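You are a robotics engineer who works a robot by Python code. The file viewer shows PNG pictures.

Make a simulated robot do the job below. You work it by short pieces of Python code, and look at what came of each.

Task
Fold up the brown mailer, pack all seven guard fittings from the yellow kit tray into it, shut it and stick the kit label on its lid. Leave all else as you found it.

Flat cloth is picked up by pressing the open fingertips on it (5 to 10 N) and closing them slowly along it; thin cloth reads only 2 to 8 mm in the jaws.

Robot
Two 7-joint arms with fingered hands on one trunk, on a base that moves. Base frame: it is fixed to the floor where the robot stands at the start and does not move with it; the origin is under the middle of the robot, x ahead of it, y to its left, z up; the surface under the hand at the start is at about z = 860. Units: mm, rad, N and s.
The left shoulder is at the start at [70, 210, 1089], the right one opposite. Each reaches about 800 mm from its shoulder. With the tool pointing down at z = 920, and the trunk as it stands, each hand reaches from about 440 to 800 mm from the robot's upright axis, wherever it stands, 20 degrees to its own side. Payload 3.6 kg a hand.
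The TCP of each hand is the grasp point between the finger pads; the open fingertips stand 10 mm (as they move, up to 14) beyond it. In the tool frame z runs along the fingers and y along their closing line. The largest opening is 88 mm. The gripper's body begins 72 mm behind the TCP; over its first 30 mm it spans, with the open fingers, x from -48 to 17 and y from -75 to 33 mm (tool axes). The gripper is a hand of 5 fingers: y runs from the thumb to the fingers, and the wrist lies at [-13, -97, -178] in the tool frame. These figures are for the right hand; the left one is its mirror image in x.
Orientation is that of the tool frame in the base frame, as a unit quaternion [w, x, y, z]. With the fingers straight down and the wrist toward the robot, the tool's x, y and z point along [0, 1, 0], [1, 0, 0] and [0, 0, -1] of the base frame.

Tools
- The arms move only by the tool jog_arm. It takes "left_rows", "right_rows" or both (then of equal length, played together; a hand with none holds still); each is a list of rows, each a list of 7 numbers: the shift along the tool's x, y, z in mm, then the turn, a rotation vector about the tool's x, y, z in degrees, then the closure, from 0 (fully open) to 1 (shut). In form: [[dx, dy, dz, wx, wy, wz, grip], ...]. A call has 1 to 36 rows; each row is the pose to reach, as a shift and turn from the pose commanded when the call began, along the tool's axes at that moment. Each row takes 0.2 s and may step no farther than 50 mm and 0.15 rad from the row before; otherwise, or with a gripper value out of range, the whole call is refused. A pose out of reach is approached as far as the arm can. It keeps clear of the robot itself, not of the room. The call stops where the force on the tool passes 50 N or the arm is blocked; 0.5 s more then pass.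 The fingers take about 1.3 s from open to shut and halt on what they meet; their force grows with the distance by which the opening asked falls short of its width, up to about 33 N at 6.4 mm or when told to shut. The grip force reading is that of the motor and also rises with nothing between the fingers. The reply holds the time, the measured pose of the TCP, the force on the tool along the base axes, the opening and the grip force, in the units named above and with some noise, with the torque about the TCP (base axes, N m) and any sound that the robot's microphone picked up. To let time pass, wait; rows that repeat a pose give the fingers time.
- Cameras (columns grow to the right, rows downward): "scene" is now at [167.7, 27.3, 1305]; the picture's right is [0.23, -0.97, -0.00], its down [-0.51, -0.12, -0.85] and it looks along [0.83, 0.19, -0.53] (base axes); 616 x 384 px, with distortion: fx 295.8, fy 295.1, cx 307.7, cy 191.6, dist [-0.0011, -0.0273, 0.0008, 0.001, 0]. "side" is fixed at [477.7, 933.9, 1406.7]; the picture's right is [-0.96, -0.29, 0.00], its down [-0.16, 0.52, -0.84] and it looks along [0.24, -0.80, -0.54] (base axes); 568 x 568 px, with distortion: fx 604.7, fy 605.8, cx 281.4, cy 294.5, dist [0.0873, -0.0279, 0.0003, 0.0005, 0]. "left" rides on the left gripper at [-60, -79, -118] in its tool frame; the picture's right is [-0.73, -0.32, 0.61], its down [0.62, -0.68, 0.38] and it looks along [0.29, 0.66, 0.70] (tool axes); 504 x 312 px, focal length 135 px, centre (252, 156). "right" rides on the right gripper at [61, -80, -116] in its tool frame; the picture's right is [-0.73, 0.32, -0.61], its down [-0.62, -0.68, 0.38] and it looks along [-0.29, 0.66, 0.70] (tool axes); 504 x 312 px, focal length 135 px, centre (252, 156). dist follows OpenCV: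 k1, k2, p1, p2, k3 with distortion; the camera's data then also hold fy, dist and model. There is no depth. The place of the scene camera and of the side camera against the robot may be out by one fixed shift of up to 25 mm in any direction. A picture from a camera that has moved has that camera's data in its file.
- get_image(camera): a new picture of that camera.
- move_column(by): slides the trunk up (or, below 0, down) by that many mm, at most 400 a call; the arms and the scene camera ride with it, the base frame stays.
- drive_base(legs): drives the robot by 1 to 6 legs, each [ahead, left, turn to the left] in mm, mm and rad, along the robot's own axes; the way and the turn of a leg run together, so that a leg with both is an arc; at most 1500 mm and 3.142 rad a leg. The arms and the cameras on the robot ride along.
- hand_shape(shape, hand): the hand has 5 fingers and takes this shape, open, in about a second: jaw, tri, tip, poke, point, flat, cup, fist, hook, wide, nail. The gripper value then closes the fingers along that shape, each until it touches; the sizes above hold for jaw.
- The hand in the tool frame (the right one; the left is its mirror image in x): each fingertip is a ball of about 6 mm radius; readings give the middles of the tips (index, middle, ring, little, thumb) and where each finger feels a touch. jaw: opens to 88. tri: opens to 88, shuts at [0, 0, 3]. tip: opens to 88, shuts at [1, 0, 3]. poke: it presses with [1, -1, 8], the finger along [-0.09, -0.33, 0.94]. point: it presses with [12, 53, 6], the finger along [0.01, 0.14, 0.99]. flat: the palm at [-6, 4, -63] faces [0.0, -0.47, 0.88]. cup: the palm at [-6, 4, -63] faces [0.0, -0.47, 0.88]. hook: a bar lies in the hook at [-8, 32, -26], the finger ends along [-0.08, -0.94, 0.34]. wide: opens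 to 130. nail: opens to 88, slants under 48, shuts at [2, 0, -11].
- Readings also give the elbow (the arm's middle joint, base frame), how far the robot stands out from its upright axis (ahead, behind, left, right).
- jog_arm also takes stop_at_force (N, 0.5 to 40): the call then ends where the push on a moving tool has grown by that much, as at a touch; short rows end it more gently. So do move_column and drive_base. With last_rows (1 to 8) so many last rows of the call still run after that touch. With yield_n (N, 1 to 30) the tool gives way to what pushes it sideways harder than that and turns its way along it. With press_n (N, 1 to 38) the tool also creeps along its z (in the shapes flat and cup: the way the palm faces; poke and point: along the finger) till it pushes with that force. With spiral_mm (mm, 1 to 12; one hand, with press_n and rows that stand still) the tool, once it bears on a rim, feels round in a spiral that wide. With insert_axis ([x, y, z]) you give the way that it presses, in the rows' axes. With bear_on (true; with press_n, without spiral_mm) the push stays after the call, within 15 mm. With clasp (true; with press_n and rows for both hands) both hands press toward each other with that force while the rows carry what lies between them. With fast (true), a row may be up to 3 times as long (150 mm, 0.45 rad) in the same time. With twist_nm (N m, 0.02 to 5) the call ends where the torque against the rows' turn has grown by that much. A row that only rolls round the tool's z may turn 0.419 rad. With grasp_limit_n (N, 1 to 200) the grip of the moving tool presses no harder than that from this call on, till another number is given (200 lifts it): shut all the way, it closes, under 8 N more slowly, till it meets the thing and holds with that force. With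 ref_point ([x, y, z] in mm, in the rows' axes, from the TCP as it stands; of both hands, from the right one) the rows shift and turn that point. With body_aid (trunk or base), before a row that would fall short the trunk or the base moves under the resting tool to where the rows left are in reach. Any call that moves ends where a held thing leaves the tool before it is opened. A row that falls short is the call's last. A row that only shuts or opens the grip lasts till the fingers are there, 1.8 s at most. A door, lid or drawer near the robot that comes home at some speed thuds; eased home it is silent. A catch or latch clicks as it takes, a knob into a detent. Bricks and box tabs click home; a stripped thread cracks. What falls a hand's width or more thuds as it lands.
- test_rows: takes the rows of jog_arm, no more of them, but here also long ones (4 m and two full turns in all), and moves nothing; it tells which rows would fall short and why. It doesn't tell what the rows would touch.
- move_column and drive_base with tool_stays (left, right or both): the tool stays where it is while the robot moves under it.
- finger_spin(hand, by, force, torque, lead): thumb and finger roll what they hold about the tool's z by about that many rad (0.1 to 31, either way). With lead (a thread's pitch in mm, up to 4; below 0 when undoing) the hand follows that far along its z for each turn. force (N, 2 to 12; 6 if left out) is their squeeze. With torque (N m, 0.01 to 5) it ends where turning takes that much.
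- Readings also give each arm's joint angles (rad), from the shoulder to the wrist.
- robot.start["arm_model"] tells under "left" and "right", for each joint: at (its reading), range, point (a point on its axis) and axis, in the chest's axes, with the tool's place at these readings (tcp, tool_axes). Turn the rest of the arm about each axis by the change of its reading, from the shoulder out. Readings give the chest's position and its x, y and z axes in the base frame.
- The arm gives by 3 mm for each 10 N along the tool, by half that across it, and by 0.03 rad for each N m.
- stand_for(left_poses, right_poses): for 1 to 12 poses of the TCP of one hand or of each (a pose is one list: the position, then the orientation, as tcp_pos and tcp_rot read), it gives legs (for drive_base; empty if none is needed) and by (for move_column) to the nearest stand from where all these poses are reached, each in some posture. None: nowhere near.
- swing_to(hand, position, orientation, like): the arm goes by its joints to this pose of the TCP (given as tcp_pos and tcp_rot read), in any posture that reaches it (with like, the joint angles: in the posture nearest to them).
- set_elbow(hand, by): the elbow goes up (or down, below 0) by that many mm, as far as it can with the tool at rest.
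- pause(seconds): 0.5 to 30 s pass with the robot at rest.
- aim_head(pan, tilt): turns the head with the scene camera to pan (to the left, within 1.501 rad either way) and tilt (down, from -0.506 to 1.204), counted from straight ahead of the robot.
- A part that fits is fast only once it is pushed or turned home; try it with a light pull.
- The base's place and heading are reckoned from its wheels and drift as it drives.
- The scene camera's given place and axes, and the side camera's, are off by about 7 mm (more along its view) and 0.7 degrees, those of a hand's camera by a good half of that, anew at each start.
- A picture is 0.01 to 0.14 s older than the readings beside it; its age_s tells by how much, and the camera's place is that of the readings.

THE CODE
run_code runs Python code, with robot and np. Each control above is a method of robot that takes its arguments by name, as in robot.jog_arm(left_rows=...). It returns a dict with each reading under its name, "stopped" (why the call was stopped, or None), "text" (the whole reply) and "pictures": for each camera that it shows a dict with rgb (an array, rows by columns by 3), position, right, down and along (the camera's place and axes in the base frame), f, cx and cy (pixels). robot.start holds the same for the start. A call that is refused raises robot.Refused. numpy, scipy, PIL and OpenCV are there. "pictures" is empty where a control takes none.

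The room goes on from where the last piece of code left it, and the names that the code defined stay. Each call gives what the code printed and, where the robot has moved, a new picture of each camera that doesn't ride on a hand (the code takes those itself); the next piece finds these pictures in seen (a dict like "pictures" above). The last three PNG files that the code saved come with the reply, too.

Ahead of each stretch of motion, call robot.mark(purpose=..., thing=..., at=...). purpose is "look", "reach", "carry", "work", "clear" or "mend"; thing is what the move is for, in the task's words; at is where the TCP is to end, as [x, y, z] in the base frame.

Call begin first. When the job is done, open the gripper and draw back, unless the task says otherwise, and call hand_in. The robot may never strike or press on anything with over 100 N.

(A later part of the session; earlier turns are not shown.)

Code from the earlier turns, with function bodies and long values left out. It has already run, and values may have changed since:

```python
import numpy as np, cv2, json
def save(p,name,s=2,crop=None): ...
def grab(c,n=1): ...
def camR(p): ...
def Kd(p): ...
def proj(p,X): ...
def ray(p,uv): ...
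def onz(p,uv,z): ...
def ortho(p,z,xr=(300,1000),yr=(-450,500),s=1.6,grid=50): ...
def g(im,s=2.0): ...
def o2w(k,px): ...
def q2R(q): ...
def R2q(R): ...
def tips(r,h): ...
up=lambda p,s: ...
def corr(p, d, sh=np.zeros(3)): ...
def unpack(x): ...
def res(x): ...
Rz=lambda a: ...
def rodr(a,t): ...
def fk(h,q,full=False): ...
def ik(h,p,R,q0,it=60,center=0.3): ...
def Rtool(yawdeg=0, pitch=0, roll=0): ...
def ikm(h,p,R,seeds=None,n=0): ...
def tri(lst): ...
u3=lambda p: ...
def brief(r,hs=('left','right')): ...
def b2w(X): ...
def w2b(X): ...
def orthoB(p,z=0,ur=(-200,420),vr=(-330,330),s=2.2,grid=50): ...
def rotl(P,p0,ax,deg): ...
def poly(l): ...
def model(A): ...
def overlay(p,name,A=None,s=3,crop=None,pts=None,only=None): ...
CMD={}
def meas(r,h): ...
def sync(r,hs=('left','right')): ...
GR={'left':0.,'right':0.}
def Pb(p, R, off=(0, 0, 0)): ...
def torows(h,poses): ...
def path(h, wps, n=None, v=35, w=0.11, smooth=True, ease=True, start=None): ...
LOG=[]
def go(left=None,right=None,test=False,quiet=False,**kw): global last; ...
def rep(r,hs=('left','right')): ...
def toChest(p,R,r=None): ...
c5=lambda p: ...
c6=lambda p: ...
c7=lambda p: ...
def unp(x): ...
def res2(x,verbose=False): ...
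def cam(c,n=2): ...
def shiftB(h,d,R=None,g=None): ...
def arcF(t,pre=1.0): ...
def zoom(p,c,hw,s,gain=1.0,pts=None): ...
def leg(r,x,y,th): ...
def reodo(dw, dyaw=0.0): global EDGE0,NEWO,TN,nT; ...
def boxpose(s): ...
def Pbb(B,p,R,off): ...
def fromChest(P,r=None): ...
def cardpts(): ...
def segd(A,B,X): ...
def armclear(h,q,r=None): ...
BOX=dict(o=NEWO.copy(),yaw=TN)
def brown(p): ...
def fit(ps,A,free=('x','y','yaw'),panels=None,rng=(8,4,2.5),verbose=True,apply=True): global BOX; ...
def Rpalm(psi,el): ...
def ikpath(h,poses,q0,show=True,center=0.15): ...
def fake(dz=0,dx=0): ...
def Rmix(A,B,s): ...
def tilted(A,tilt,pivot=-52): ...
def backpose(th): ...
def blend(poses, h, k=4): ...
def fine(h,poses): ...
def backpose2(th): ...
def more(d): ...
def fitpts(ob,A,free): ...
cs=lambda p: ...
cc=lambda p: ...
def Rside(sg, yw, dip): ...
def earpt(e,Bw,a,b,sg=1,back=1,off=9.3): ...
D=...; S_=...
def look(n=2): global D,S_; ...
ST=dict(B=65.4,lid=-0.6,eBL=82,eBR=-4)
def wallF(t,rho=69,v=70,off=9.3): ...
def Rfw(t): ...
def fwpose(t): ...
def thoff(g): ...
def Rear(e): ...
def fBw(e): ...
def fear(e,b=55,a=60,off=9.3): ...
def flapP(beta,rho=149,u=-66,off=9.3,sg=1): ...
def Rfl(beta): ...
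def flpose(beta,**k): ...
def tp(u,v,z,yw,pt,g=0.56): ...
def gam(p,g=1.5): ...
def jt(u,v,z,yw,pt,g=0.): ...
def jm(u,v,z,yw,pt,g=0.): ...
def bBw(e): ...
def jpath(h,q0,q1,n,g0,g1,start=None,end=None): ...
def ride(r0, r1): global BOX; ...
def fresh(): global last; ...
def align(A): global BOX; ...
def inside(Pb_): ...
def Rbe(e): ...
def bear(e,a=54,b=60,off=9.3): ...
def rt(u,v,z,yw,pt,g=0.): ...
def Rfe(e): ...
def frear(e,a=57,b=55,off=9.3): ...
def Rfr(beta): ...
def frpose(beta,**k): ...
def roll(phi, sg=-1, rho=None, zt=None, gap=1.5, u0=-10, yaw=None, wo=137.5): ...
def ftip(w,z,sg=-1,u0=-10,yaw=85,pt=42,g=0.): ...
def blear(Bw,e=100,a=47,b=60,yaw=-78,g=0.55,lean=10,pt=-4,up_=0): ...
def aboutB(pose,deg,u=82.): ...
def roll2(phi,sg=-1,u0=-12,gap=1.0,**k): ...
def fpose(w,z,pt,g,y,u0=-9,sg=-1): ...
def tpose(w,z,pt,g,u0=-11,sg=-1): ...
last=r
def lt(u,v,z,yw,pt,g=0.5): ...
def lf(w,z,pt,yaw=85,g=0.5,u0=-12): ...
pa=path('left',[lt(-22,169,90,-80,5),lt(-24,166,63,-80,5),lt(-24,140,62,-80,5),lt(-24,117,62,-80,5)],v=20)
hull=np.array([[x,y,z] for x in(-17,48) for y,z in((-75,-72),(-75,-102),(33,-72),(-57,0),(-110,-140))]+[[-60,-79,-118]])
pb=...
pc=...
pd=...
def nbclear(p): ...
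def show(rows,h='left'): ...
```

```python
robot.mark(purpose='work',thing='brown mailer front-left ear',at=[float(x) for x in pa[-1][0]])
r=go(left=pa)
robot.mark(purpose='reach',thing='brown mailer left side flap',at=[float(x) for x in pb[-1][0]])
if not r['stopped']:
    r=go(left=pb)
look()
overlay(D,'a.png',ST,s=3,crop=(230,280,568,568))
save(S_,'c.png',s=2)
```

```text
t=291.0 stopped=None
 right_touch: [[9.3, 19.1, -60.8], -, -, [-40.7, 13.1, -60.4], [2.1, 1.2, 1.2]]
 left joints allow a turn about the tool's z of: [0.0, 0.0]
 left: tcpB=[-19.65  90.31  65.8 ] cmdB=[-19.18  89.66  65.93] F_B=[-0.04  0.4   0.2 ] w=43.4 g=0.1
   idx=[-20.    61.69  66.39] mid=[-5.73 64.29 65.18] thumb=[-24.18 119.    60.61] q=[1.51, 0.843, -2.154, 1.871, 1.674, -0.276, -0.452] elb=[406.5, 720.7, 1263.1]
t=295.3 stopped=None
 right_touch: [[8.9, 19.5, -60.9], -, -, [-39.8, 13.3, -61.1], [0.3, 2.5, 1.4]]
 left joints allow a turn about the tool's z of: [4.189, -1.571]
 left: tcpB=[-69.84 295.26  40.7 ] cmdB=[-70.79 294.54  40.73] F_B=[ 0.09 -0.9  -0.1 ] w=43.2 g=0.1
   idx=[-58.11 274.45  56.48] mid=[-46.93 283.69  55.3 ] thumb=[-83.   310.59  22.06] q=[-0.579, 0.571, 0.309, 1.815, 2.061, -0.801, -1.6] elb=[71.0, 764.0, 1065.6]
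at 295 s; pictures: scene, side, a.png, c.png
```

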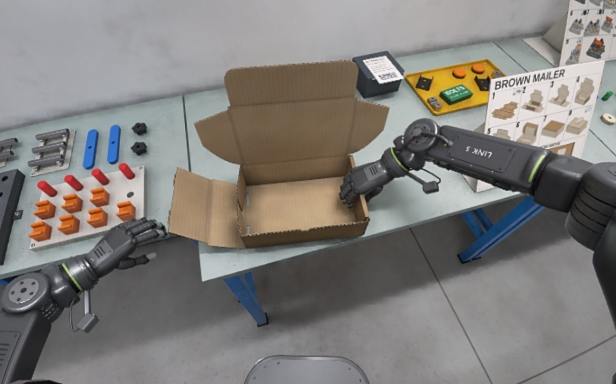

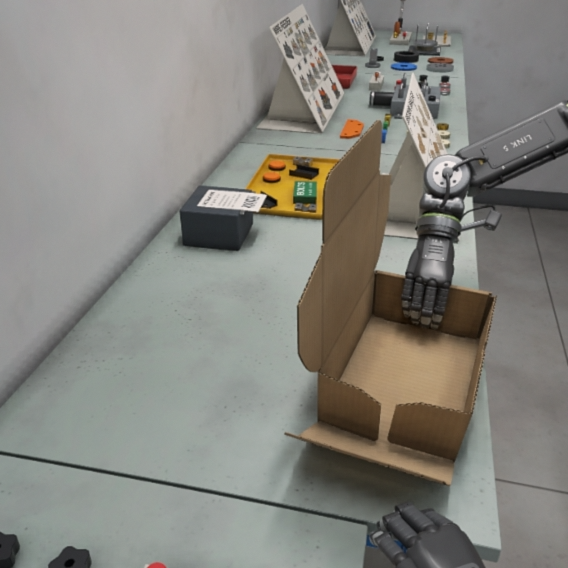

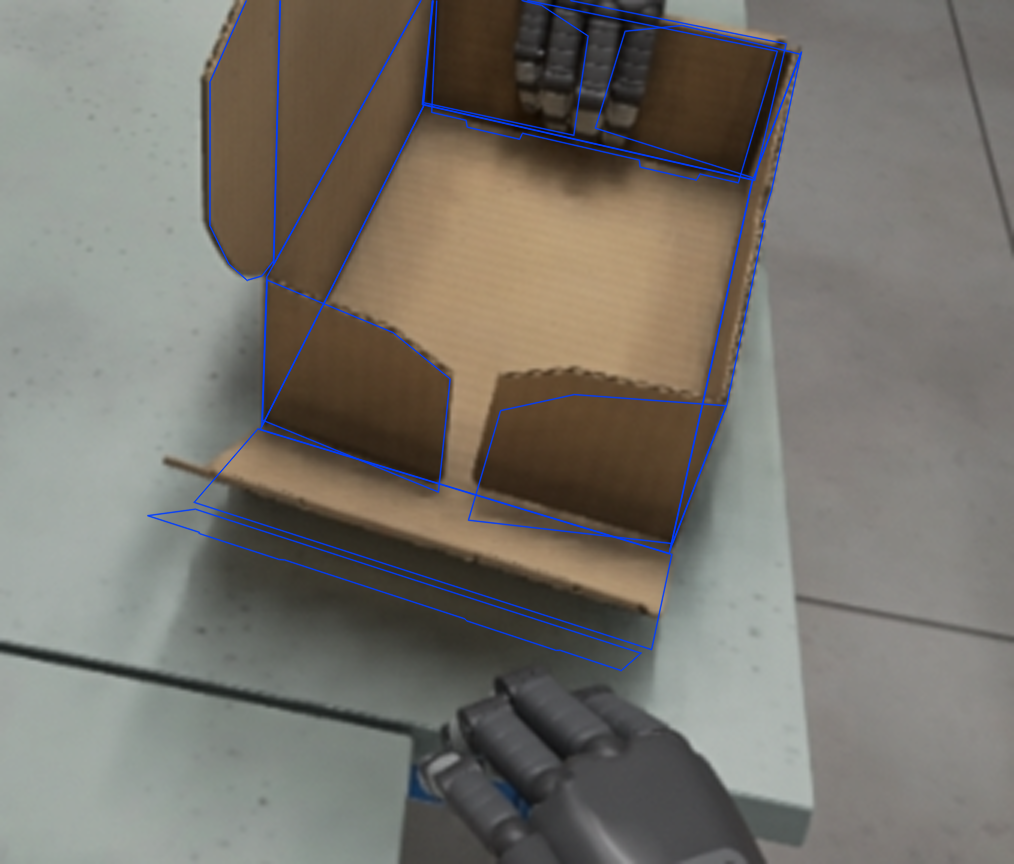

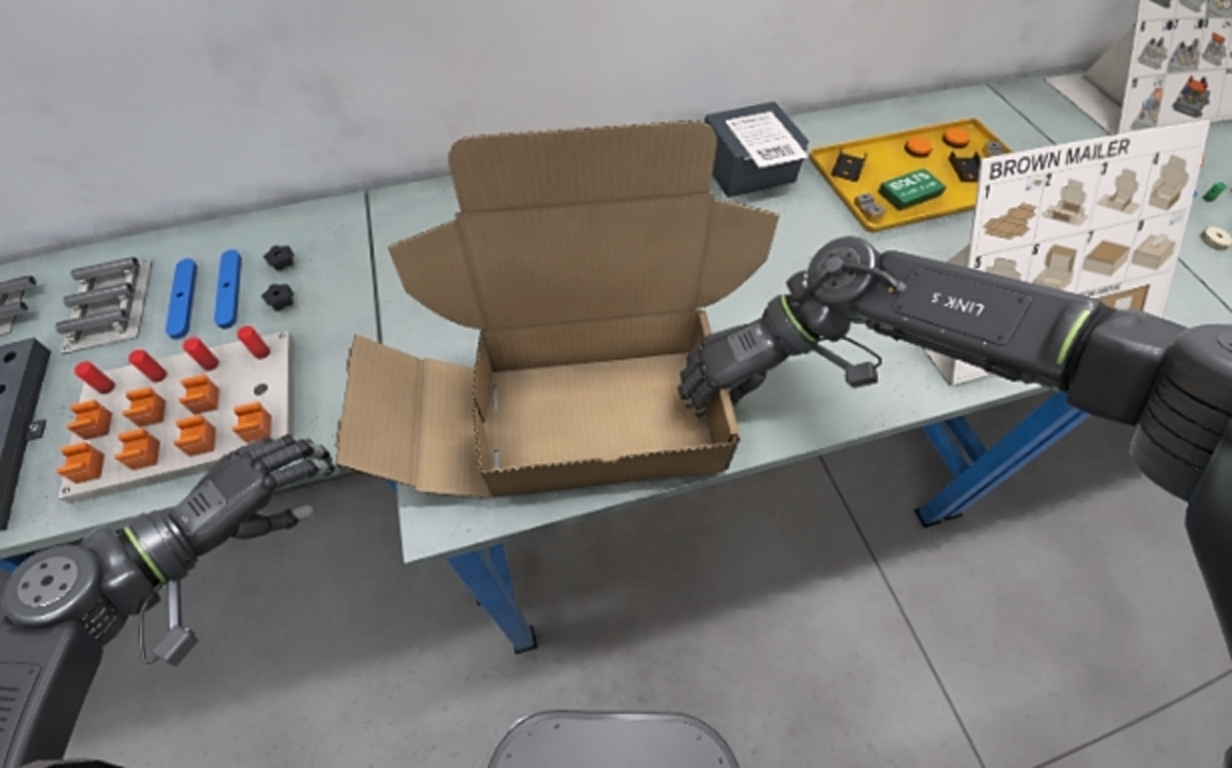

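```python
ST['eFL']=88; ST['eBL']=86
r_=go(left=pc+pd,test=True)
print(robot.start['arm_model']['left'].keys() if isinstance(robot.start['arm_model']['left'],dict) else type(robot.start['arm_model']['left']))
for a in (26,30,34):
  for b in (14,22,30):
    M=model({**ST,'oL':a,'iL':b})['iL']; print(a,b,np.round(proj(D,b2w(M[[0,1,10,11]])),1).tolist(),np.round(proj(S_,b2w(M[[0,1,10,11]])),1).tolist())
```

```text
every row is in reach
left fingertips at the last pose, as now bent (base frame): [[480.0, 369.0, 899.0], [494.0, 368.0, 899.0], [508.0, 367.0, 902.0], [521.0, 368.0, 913.0], [491.0, 421.0, 881.0]]
dict_keys(['at', 'range', 'point', 'axis', 'slides', 'tcp', 'tool_axes'])
26 14 [[444.3, 492.2], [436.5, 503.4], [278.2, 451.6], [295.5, 444.5]] [[203.6, 244.4], [164.1, 235.5], [174.0, 171.1], [208.3, 180.2]]
26 22 [[444.4, 491.6], [439.3, 490.5], [281.3, 440.0], [295.6, 444.0]] [[203.7, 244.3], [166.6, 233.1], [176.3, 168.4], [208.4, 180.1]]
26 30 [[444.5, 491.0], [442.1, 477.7], [284.8, 428.7], [295.7, 443.5]] [[203.8, 244.2], [170.0, 230.9], [179.3, 165.9], [208.5, 179.9]]
30 14 [[445.5, 486.4], [439.2, 490.7], [280.8, 440.1], [296.5, 439.2]] [[204.3, 243.2], [165.7, 232.9], [175.5, 168.1], [208.9, 178.7]]
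30 22 [[445.6, 485.8], [442.0, 477.9], [284.1, 428.6], [296.6, 438.7]] [[204.4, 243.1], [168.7, 230.6], [178.2, 165.5], [209.0, 178.6]]
30 30 [[445.7, 485.2], [444.8, 465.3], [287.7, 417.5], [296.8, 438.2]] [[204.6, 243.0], [172.5, 228.5], [181.6, 163.2], [209.1, 178.5]]
34 14 [[446.8, 480.4], [442.0, 477.9], [283.7, 428.5], [297.7, 433.8]] [[205.3, 242.0], [167.7, 230.4], [177.4, 165.2], [209.8, 177.3]]
34 22 [[446.9, 479.9], [444.8, 465.2], [287.1, 417.2], [297.8, 433.2]] [[205.4, 241.9], [171.2, 228.1], [180.5, 162.7], [209.9, 177.2]]
34 30 [[447.0, 479.3], [447.5, 453.0], [290.9, 406.5], [297.9, 432.7]] [[205.6, 241.8], [175.5, 226.1], [184.3, 160.5], [210.0, 177.0]]
at 295 s; pictures: scene, side
```

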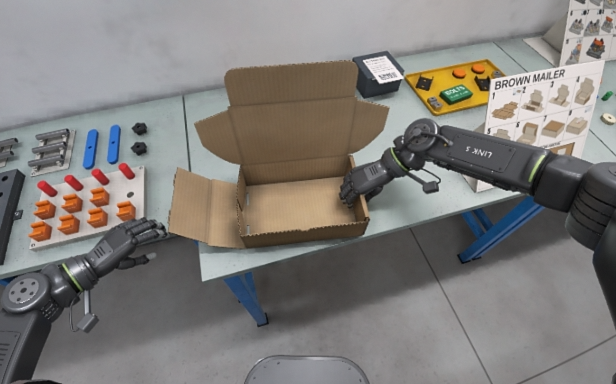

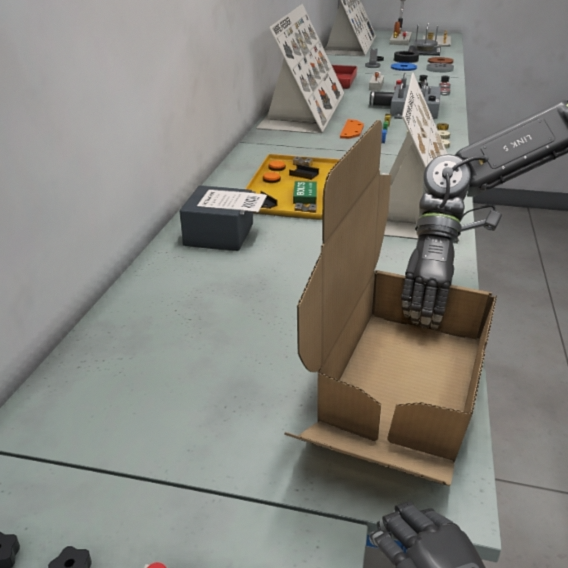

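```python
robot.mark(purpose='work',thing='brown mailer left side wall',at=[float(x) for x in pd[-1][0]])
r=go(left=pc)
look()
ST.update(oL=88,iL=63)
overlay(D,'a.png',ST,s=3,crop=(230,280,568,568))
save(S_,'c.png',s=4,crop=(140,90,420,290))
```

```text
t=298.3 stopped=None
 left_touch: [-, [6.6, 36.9, 9.9], -, -, -]
 right_touch: [[9.6, 19.8, -60.6], -, -, [-39.6, 13.2, -60.9], [0.8, 1.7, 0.9]]
 left joints allow a turn about the tool's z of: [2.094, -0.873]
 left: tcpB=[-13.   115.49  90.4 ] cmdB=[-13.05 115.15  89.78] F_B=[0.12 1.82 2.8 ] w=62.1 g=0.1
   idx=[-16.5   83.39 110.85] mid=[ -2.75  85.35 111.66] thumb=[-13.36 142.56  65.06] q=[0.175, 0.632, -0.314, 1.607, 1.953, -1.14, -1.442] elb=[252.2, 717.6, 1046.1]
at 298 s; pictures: scene, side, a.png, c.png
```

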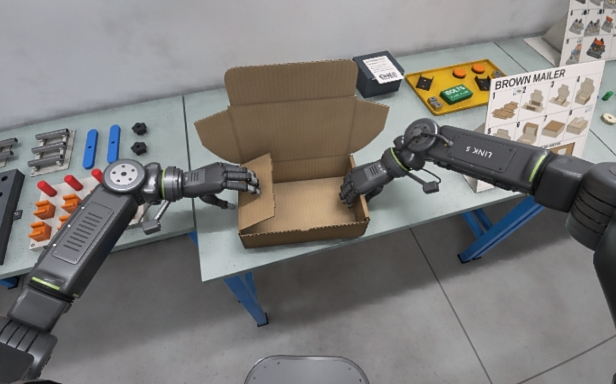

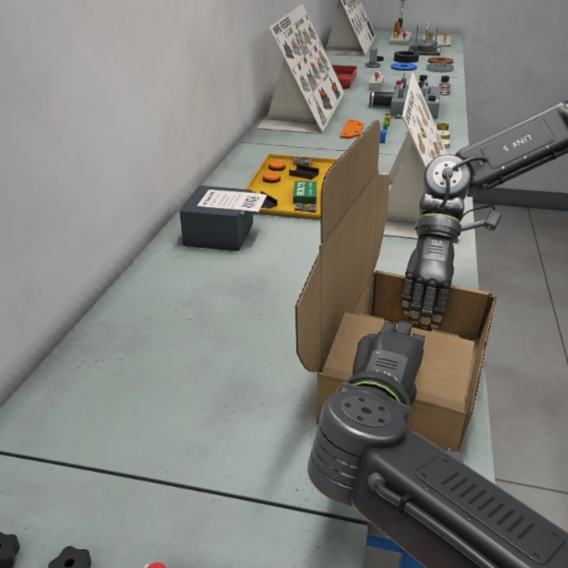

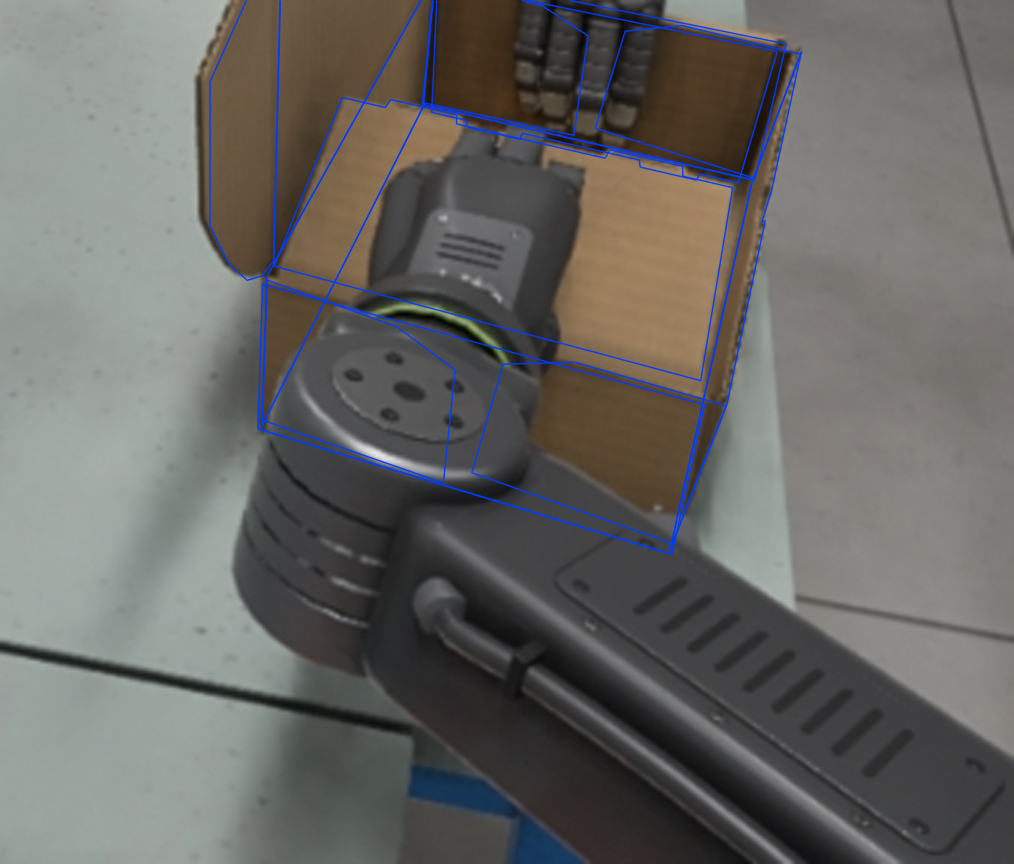

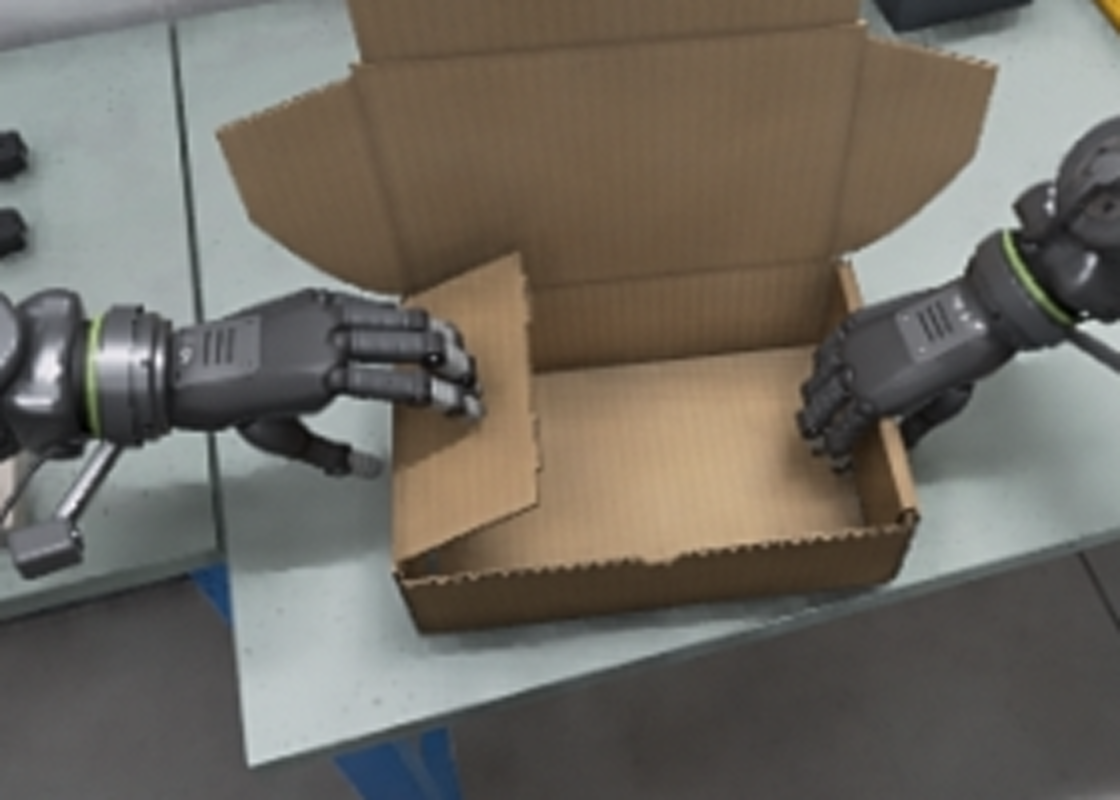

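```python
r=go(left=pd)
look()
ST.update(oL=89,iL=137)
overlay(S_,'c.png',ST,s=4,crop=(140,90,420,290))
save(D,'a.png',s=3,crop=(230,280,568,568))
print(r['text'])
```

```text
t=300.8 stopped=None
 left_touch: [[-5.3, 32.7, 6.2], [10.5, 33.0, 5.2], -, -, -]
 right_touch: [[9.4, 19.4, -60.8], -, -, [-40.6, 12.8, -61.0], [1.8, 2.4, 1.0]]
 left joints allow a turn about the tool's z of: [2.443, -1.92]
 left: tcpB=[-11.1  108.45  29.8 ] cmdB=[-12.   107.44  29.76] F_B=[-0.01  0.1   2.6 ] w=62.3 g=0.1
   idx=[-18.25  72.49  38.83] mid=[-2.05 72.71 40.03] thumb=[-10.24 142.89  13.97] q=[0.295, 0.642, -0.524, 1.585, 1.63, -1.094, -1.267] elb=[276.7, 711.0, 1056.9]
time_s: 300.8
left_tcp_pos: [489.1, 396.6, 892.8]
left_tcp_rot: [0.176, 0.983, -0.052, -0.008]
left_contact_force: [0.0, 0.1, 2.6]
left_torque: [-0.08, 0.01, 0.02]
left_width: 62.3
left_grasp_force: 0.1
left_shape: jaw
left_fingertips: [[-6.9, 36.9, 4.0], [9.3, 37.0, 2.8], [23.0, 37.5, -0.2], [35.8, 38.6, -11.1], [0.6, -37.8, 2.9]]
left_touch: [[-5.3, 32.7, 6.2], [10.5, 33.0, 5.2], -, -, -]
left_joint angles: [0.295, 0.642, -0.524, 1.585, 1.63, -1.094, -1.267]
left_elbow: [276.7, 711.0, 1056.9]
right_tcp_pos: [468.8, 157.3, 878.2]
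right_tcp_rot: [0.001, -0.006, 0.998, 0.054]
right_contact_force: [-0.8, -1.1, 28.7]
right_torque: [0.09, 0.06, 0.02]
right_width: 18.1
right_grasp_force: 7.6
right_shape: jaw
right_fingertips: [[5.4, 17.5, 1.8], [-8.8, 18.9, 2.3], [-23.0, 16.4, 0.0], [-35.8, 18.4, -10.1], [2.4, -3.8, 1.1]]
right_touch: [[9.4, 19.4, -60.8], -, -, [-40.6, 12.8, -61.0], [1.8, 2.4, 1.0]]
right_joint angles: [1.1, 0.616, -1.618, 1.241, -1.002, 0.97, 1.569]
right_elbow: [235.1, -48.5, 1166.7]
left joints allow a turn about the tool's z of: [2.443, -1.92]
trunk travel left (down, up): [-828.0, 112.0]
robot x, y, heading: [23.8, 378.8, -0.242]
stands out: [574.0, 267.0, 460.0, 430.0]
chest position: [22.0, 380.4, 1291.1]
chest axes: [[0.9706, -0.2405, 0.0011], [0.2405, 0.9706, -0.0003], [-0.0009, 0.0006, 1.0]]
head pan, tilt: [0.002, 0.979]
at 301 s; pictures: scene, side, c.png, a.png
```

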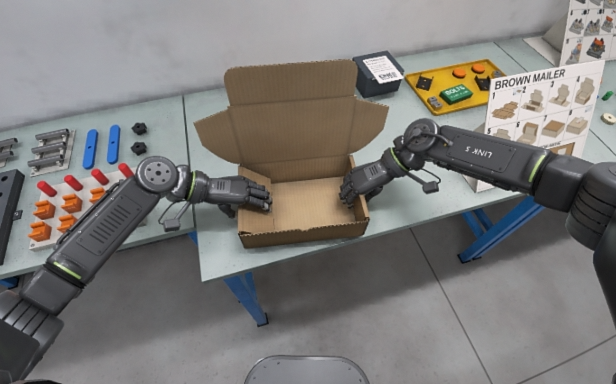

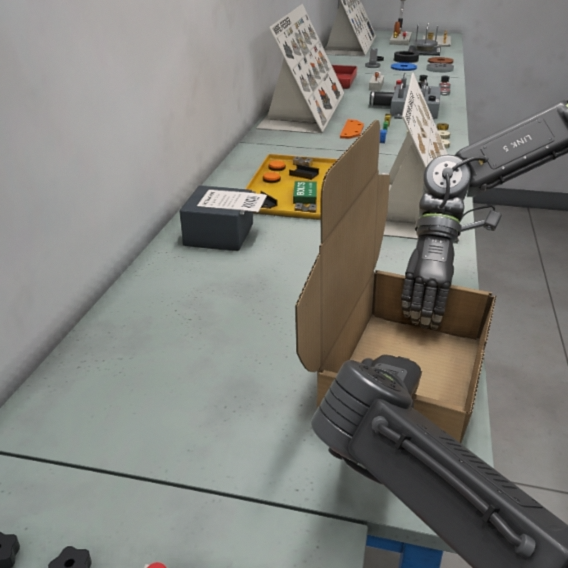

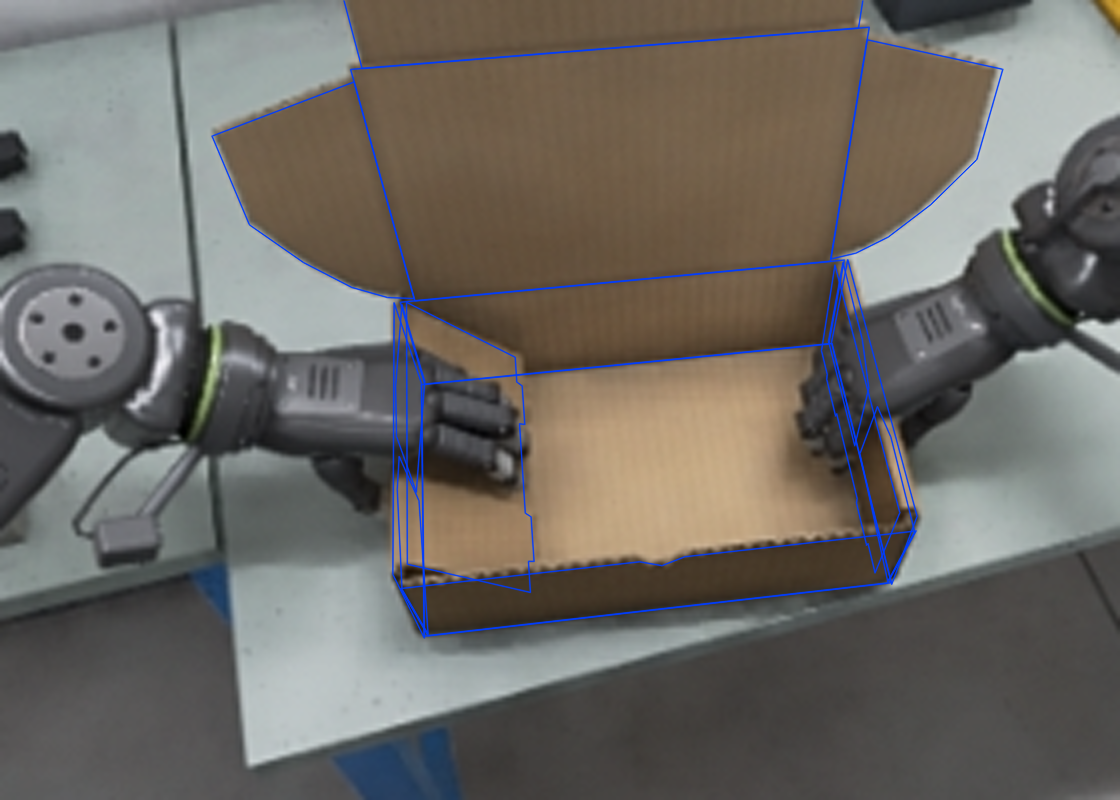

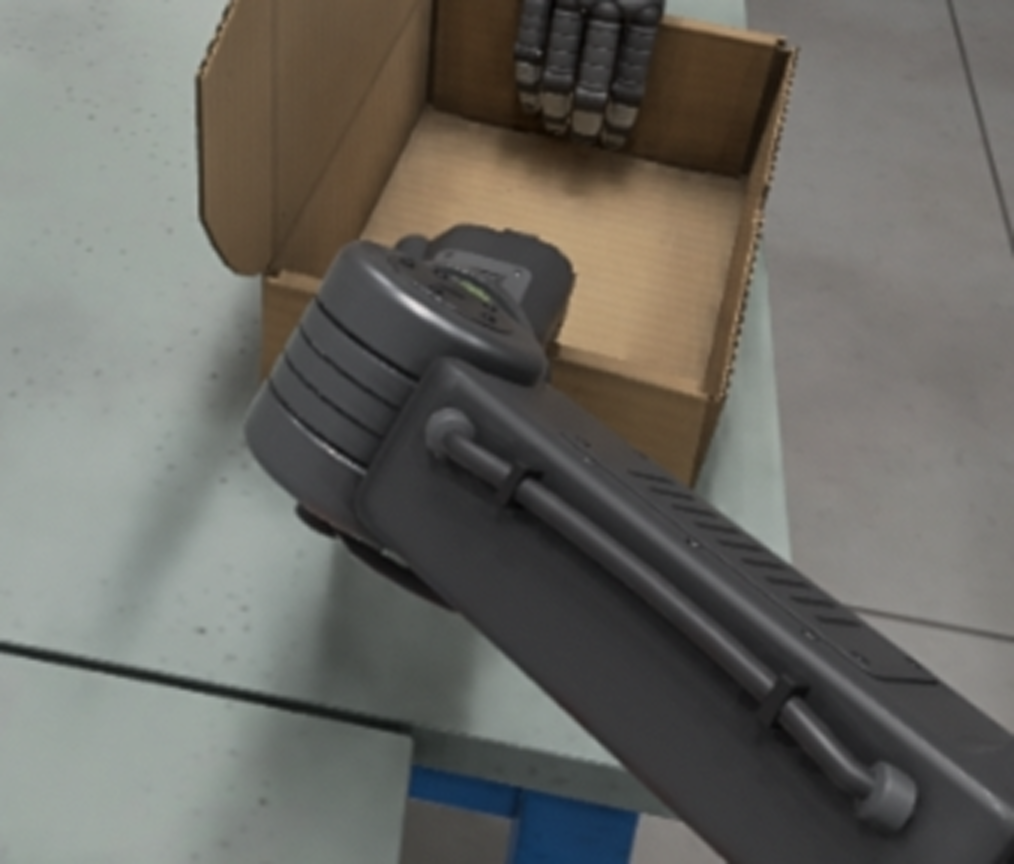

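```python
for x in LOG[-16:]:
    p,R=meas(x,'right'); Rb=Rz(-BOX['yaw'])@R
    print(x['time_s'],x['stopped'],w2b(p).round(1),'pitch',round(np.degrees(np.arcsin(Rb[2,1])),1),'w',x['right_width'],'gf',x['right_grasp_force'],'F',x['right_contact_force'],np.array(x['right_fingertips'])[[0,1,4]].tolist(),x['right_touch'],x.get('heard'))
```

```text
240.2 None [ -16.4 -132.    76.1] pitch 38.2 w 80.5 gf 0.1 F [-0.2, -0.4, 5.7] [[4.2, 46.1, 2.9], [-8.8, 50.2, 3.5], [-0.3, -50.0, 0.9]] [[5.5, 43.7, 6.9], None, None, None, None] None
245.9 None [ -16.3 -131.9   76.2] pitch 38.2 w 80.7 gf 0.0 F [0.6, -0.4, 5.4] [[5.4, 44.3, 4.4], [-8.8, 50.2, 3.5], [-0.3, -50.0, 0.9]] [[5.5, 43.0, 6.6], None, None, None, None] None
248.2 None [ -17.  -131.5   75. ] pitch 38.0 w 80.1 gf 0.1 F [0.9, -1.4, 1.4] [[4.7, 43.3, 4.6], [-8.8, 50.2, 3.5], [0.2, -51.3, 1.2]] [[5.0, 41.0, 8.7], None, None, None, None] None
254.5 None [ -13.7 -124.    61.5] pitch 34.3 w 80.4 gf 0.1 F [0.0, -2.3, 6.9] [[4.7, 41.0, 4.1], [-8.8, 50.2, 3.5], [0.2, -51.3, 1.2]] [[3.3, 38.7, 6.1], None, None, None, None] None
261.2 None [  -6.7 -125.5   43.7] pitch 17.6 w 76.0 gf 4.9 F [0.3, 0.4, 0.9] [[4.4, 43.6, 4.1], [-8.8, 42.3, 3.7], [0.3, -35.7, 3.3]] [[4.8, 39.3, 6.8], [-9.0, 39.2, 6.5], [-22.4, 34.6, 3.2], None, None] None
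269.7 None [  -7.3 -128.8   37.3] pitch 9.1 w 76.1 gf 5.3 F [1.0, 0.1, 2.4] [[4.4, 43.6, 4.1], [-8.8, 42.3, 3.7], [0.3, -35.7, 3.3]] [[5.3, 38.2, 6.6], [-9.2, 37.7, 7.5], [-23.0, 34.7, 3.2], None, None] None
275.2 None [  -6.5 -135.    28.5] pitch 20.0 w 82.4 gf 0.1 F [0.7, -0.6, 1.9] [[4.7, 48.5, 2.2], [-9.1, 48.7, 3.6], [0.2, -47.5, 1.8]] [[4.8, 44.5, 5.0], [-8.6, 43.6, 4.8], None, None, None] None
278.2 None [  -9.4 -133.9   29. ] pitch 19.6 w 31.8 gf 3.5 F [-0.8, 0.2, -0.2] [[4.8, 26.5, 4.1], [-8.9, 26.9, 3.2], [1.0, -11.6, 1.3]] [[5.1, 22.4, 3.8], [-9.2, 21.6, 2.7], None, [-38.0, 20.0, -48.9], [0.2, -7.0, 3.1]] None
281.4 None [  -8.7 -136.    29.5] pitch 5.5 w 16.2 gf 33.3 F [-1.8, -2.4, -0.2] [[5.6, 16.3, 1.3], [-8.6, 17.2, 1.1], [1.4, 0.5, -0.8]] [[6.9, 13.4, 2.6], [-9.5, 12.7, 1.9], [-23.5, 12.8, -0.9], [-40.4, 18.5, -51.4], [1.0, 4.2, -0.9]] None
284.6 None [  -8.2 -135.    29. ] pitch 5.8 w 14.6 gf 32.9 F [-0.8, 0.4, 0.8] [[5.5, 17.6, 3.1], [-8.6, 17.2, 1.1], [2.0, 2.3, -1.0]] [[4.7, 14.9, 2.1], [-7.8, 13.5, 2.3], [-22.8, 11.8, -1.4], None, [0.6, 4.7, 0.0]] None
285.9 None [  -8.8 -135.5   22.8] pitch 6.1 w 15.5 gf 32.7 F [-2.7, -4.7, 24.4] [[5.9, 17.9, 2.9], [-8.6, 17.2, 1.1], [2.8, 2.8, -0.9]] [[7.3, 14.7, 2.2], [-8.0, 13.1, 0.3], [-21.6, 11.9, -0.2], [-39.8, 16.0, -53.8], [2.6, 5.9, -1.6]] None
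287.9 None [  -8.2 -131.6   16.4] pitch 6.4 w 17.7 gf 7.6 F [-1.2, -3.2, 33.9] [[5.4, 17.5, 1.8], [-8.8, 18.9, 2.3], [2.4, -3.8, 1.1]] [[9.6, 19.2, -60.6], None, None, [-40.9, 12.1, -60.5], [1.7, 1.8, 1.1]] click, click
291.0 None [  -8.1 -131.4   16. ] pitch 6.3 w 18.1 gf 7.1 F [-2.9, -3.6, 32.2] [[5.4, 17.5, 1.8], [-8.8, 18.9, 2.3], [2.4, -3.8, 1.1]] [[9.3, 19.1, -60.8], None, None, [-40.7, 13.1, -60.4], [2.1, 1.2, 1.2]] None
295.3 None [  -8.3 -131.4   15.9] pitch 6.3 w 18.1 gf 6.5 F [0.4, -3.0, 29.4] [[5.4, 17.5, 1.8], [-8.8, 18.9, 2.3], [2.4, -3.8, 1.1]] [[8.9, 19.5, -60.9], None, None, [-39.8, 13.3, -61.1], [0.3, 2.5, 1.4]] None
298.3 None [  -7.7 -131.5   15.5] pitch 6.2 w 18.1 gf 6.8 F [-2.0, -2.7, 29.8] [[5.4, 17.5, 1.8], [-8.8, 18.9, 2.3], [2.4, -3.8, 1.1]] [[9.6, 19.8, -60.6], None, None, [-39.6, 13.2, -60.9], [0.8, 1.7, 0.9]] None
300.8 None [  -7.7 -131.7   15.2] pitch 6.2 w 18.1 gf 7.6 F [-0.8, -1.1, 28.7] [[5.4, 17.5, 1.8], [-8.8, 18.9, 2.3], [2.4, -3.8, 1.1]] [[9.4, 19.4, -60.8], None, None, [-40.6, 12.8, -61.0], [1.8, 2.4, 1.0]] None
at 301 s; pictures: none, as the robot has not moved
```

```python
robot.mark(purpose='work',thing='brown mailer left inner wall',at=[float(x) for x in tpose(119,30,20,0.62,u0=-12,sg=1)[0]])
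rows=[tpose(w,30,20,0.3,u0=-12,sg=1) for w in (111,116,119)]+[tpose(119,30,20,0.62,u0=-12,sg=1)]*2
r=go(left=rows,grasp_limit_n=20)
print(r['left_fingertips'])
look()
save(S_,'c.png',s=5,crop=(170,130,390,270))
save(D,'a.png',s=3,crop=(230,280,568,568))
```

```text
t=303.6 stopped=None
 left_mean force: [-0.18, 3.01, 0.15]
 left_touch: [[-4.5, 18.2, 3.7], [9.2, 17.6, 4.1], -, -, [0.1, -12.9, 3.8]]
 right_mean force: [-1.26, -3.37, 29.31]
 right_touch: [[9.0, 18.8, -61.3], -, -, [-39.6, 13.4, -60.7], [1.0, 2.0, 0.1]]
 left joints allow a turn about the tool's z of: [2.443, -1.92]
 left: tcpB=[-11.95 119.01  28.9 ] cmdB=[-12. 119.  30.] F_B=[ 0.33 -0.27  1.  ] w=30.0 g=1.9
   idx=[-17.76  95.49  33.14] mid=[-2.64 97.11 33.58] thumb=[-12.1  135.62  21.02] q=[0.283, 0.661, -0.508, 1.581, 1.648, -1.105, -1.288] elb=[275.0, 716.8, 1057.4]
[[-5.6, 23.6, 4.1], [9.5, 22.1, 3.1], [22.9, 25.9, 0.7], [34.5, 27.4, -9.8], [-0.3, -18.3, 1.7]]
at 304 s; pictures: scene, side, c.png, a.png
```

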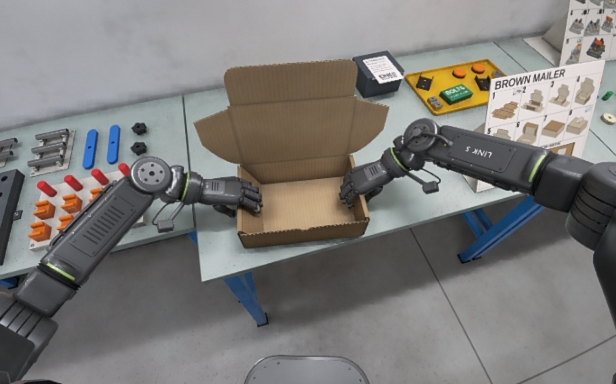

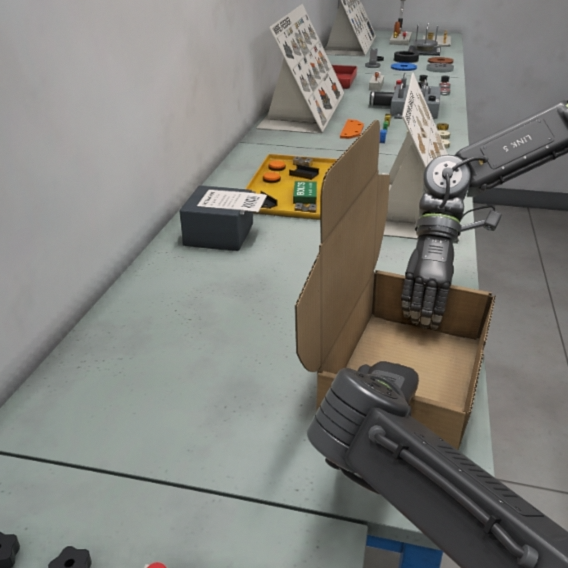

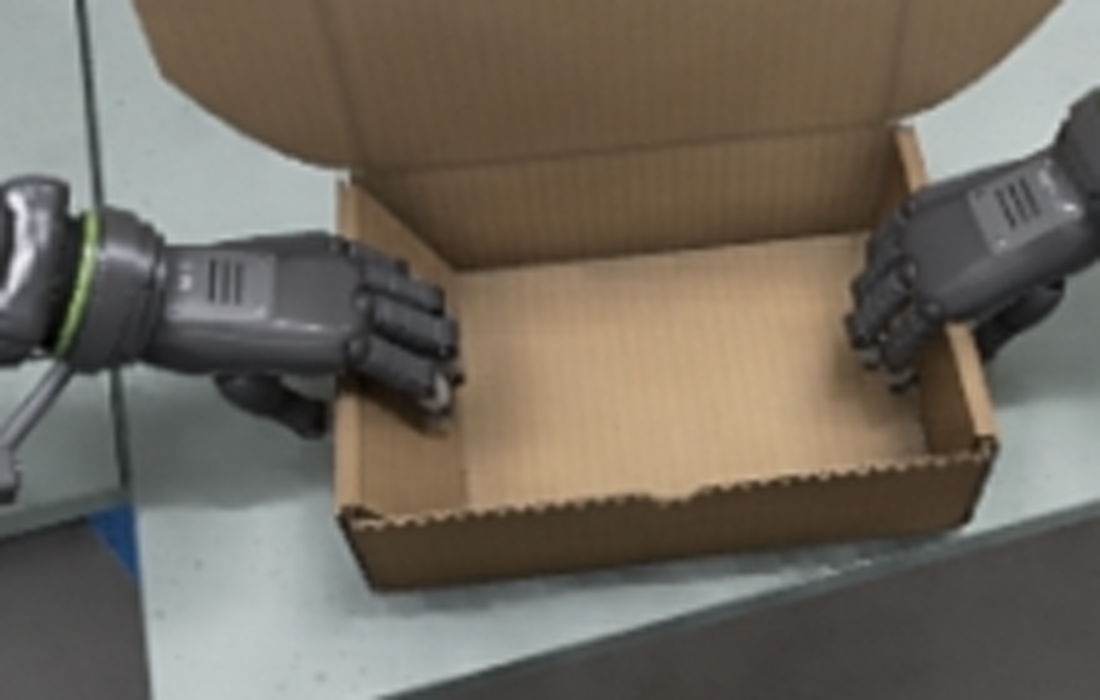

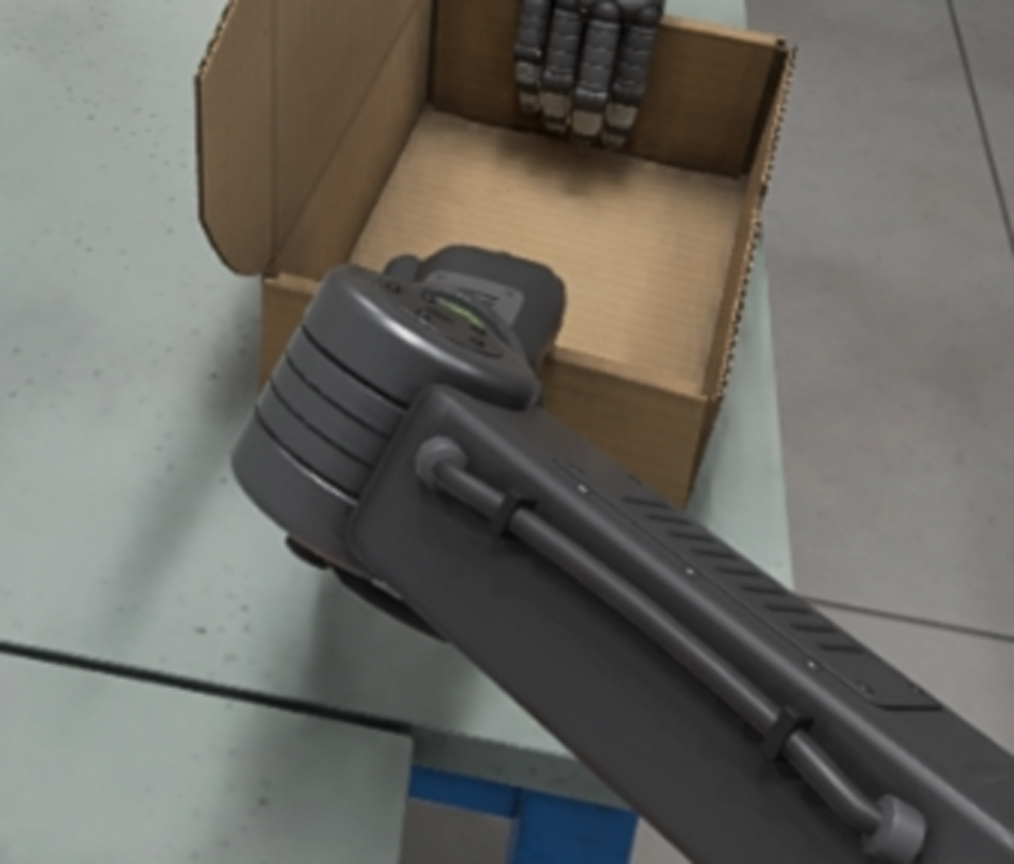

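```python
rows=[tpose(119.5,30,16,0.62,u0=-12,sg=1),tpose(120.5,29.5,10.5,0.62,u0=-12,sg=1),tpose(122,29,6,0.62,u0=-12,sg=1),
      tpose(124.5,29,6,0.75,u0=-12,sg=1),tpose(127,29,6,0.88,u0=-12,sg=1),tpose(129,29,6,1,u0=-12,sg=1)]+[tpose(129.5,29,6,1,u0=-12,sg=1)]*3
print(w2b(CMD['right'][0]))
pr,Rr=CMD['right']
rr=[(pr+[0,0,d],Rr,1.) for d in (2,5,7)]
# the grip limit applies to the moving tools; keep it moderate for both
r=go(left=rows,right=rr,grasp_limit_n=30)
print(r['left_fingertips'],r.get('heard'))
look()
save(S_,'c.png',s=5,crop=(170,130,390,270))
save(D,'a.png',s=3,crop=(230,280,568,568))
```

```text
[  -8.06 -130.57    6.24]
t=304.9 stopped=stopped in row 3 (left hand): the held thing left the tool; the commanded pose is now the measured one
 left_touch: [[-5.1, 18.2, 3.6], [9.3, 18.6, 4.8], -, -, -]
 right_touch: [[4.8, 13.3, 2.9], [-9.4, 11.8, 1.0], [-22.1, 9.8, -0.4], [-39.8, 13.2, -60.6], [2.4, 2.8, 1.4]]
 left joints allow a turn about the tool's z of: [2.443, -1.92]
 right joints allow a turn about the tool's z of: [0.698, -1.222]
 stopped in row 3 (left hand): the held thing left the tool; the commanded pose is now the measured one
 left: tcpB=[ -8.87 119.42  29.1 ] cmdB=[ -8.87 119.42  29.1 ] F_B=[-0.02 -0.81  1.7 ] w=32.7 g=0.1
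   idx=[-14.67  95.61  31.21] mid=[ 0.45 97.18 31.73] thumb=[ -8.42 140.69  20.76] q=[0.318, 0.682, -0.559, 1.63, 1.557, -1.105, -1.178] elb=[283.8, 721.2, 1065.3]
 right: tcpB=[  -5.95 -131.82   14.9 ] cmdB=[  -5.8  -131.88   13.92] F_B=[-0.97  0.71  3.3 ] w=12.9 g=30.0
   idx=[ -11.58 -116.66   14.32] mid=[   1.15 -116.18   14.69] thumb=[  -7.49 -132.42   15.05] q=[1.114, 0.623, -1.63, 1.264, -1.019, 0.965, 1.592] elb=[233.2, -49.0, 1168.4]
[[-5.6, 23.6, 4.1], [9.5, 22.1, 3.1], [22.8, 23.3, -0.7], [34.7, 25.7, -9.8], [0.3, -22.7, 2.6]] None
at 305 s; pictures: scene, side, c.png, a.png
```

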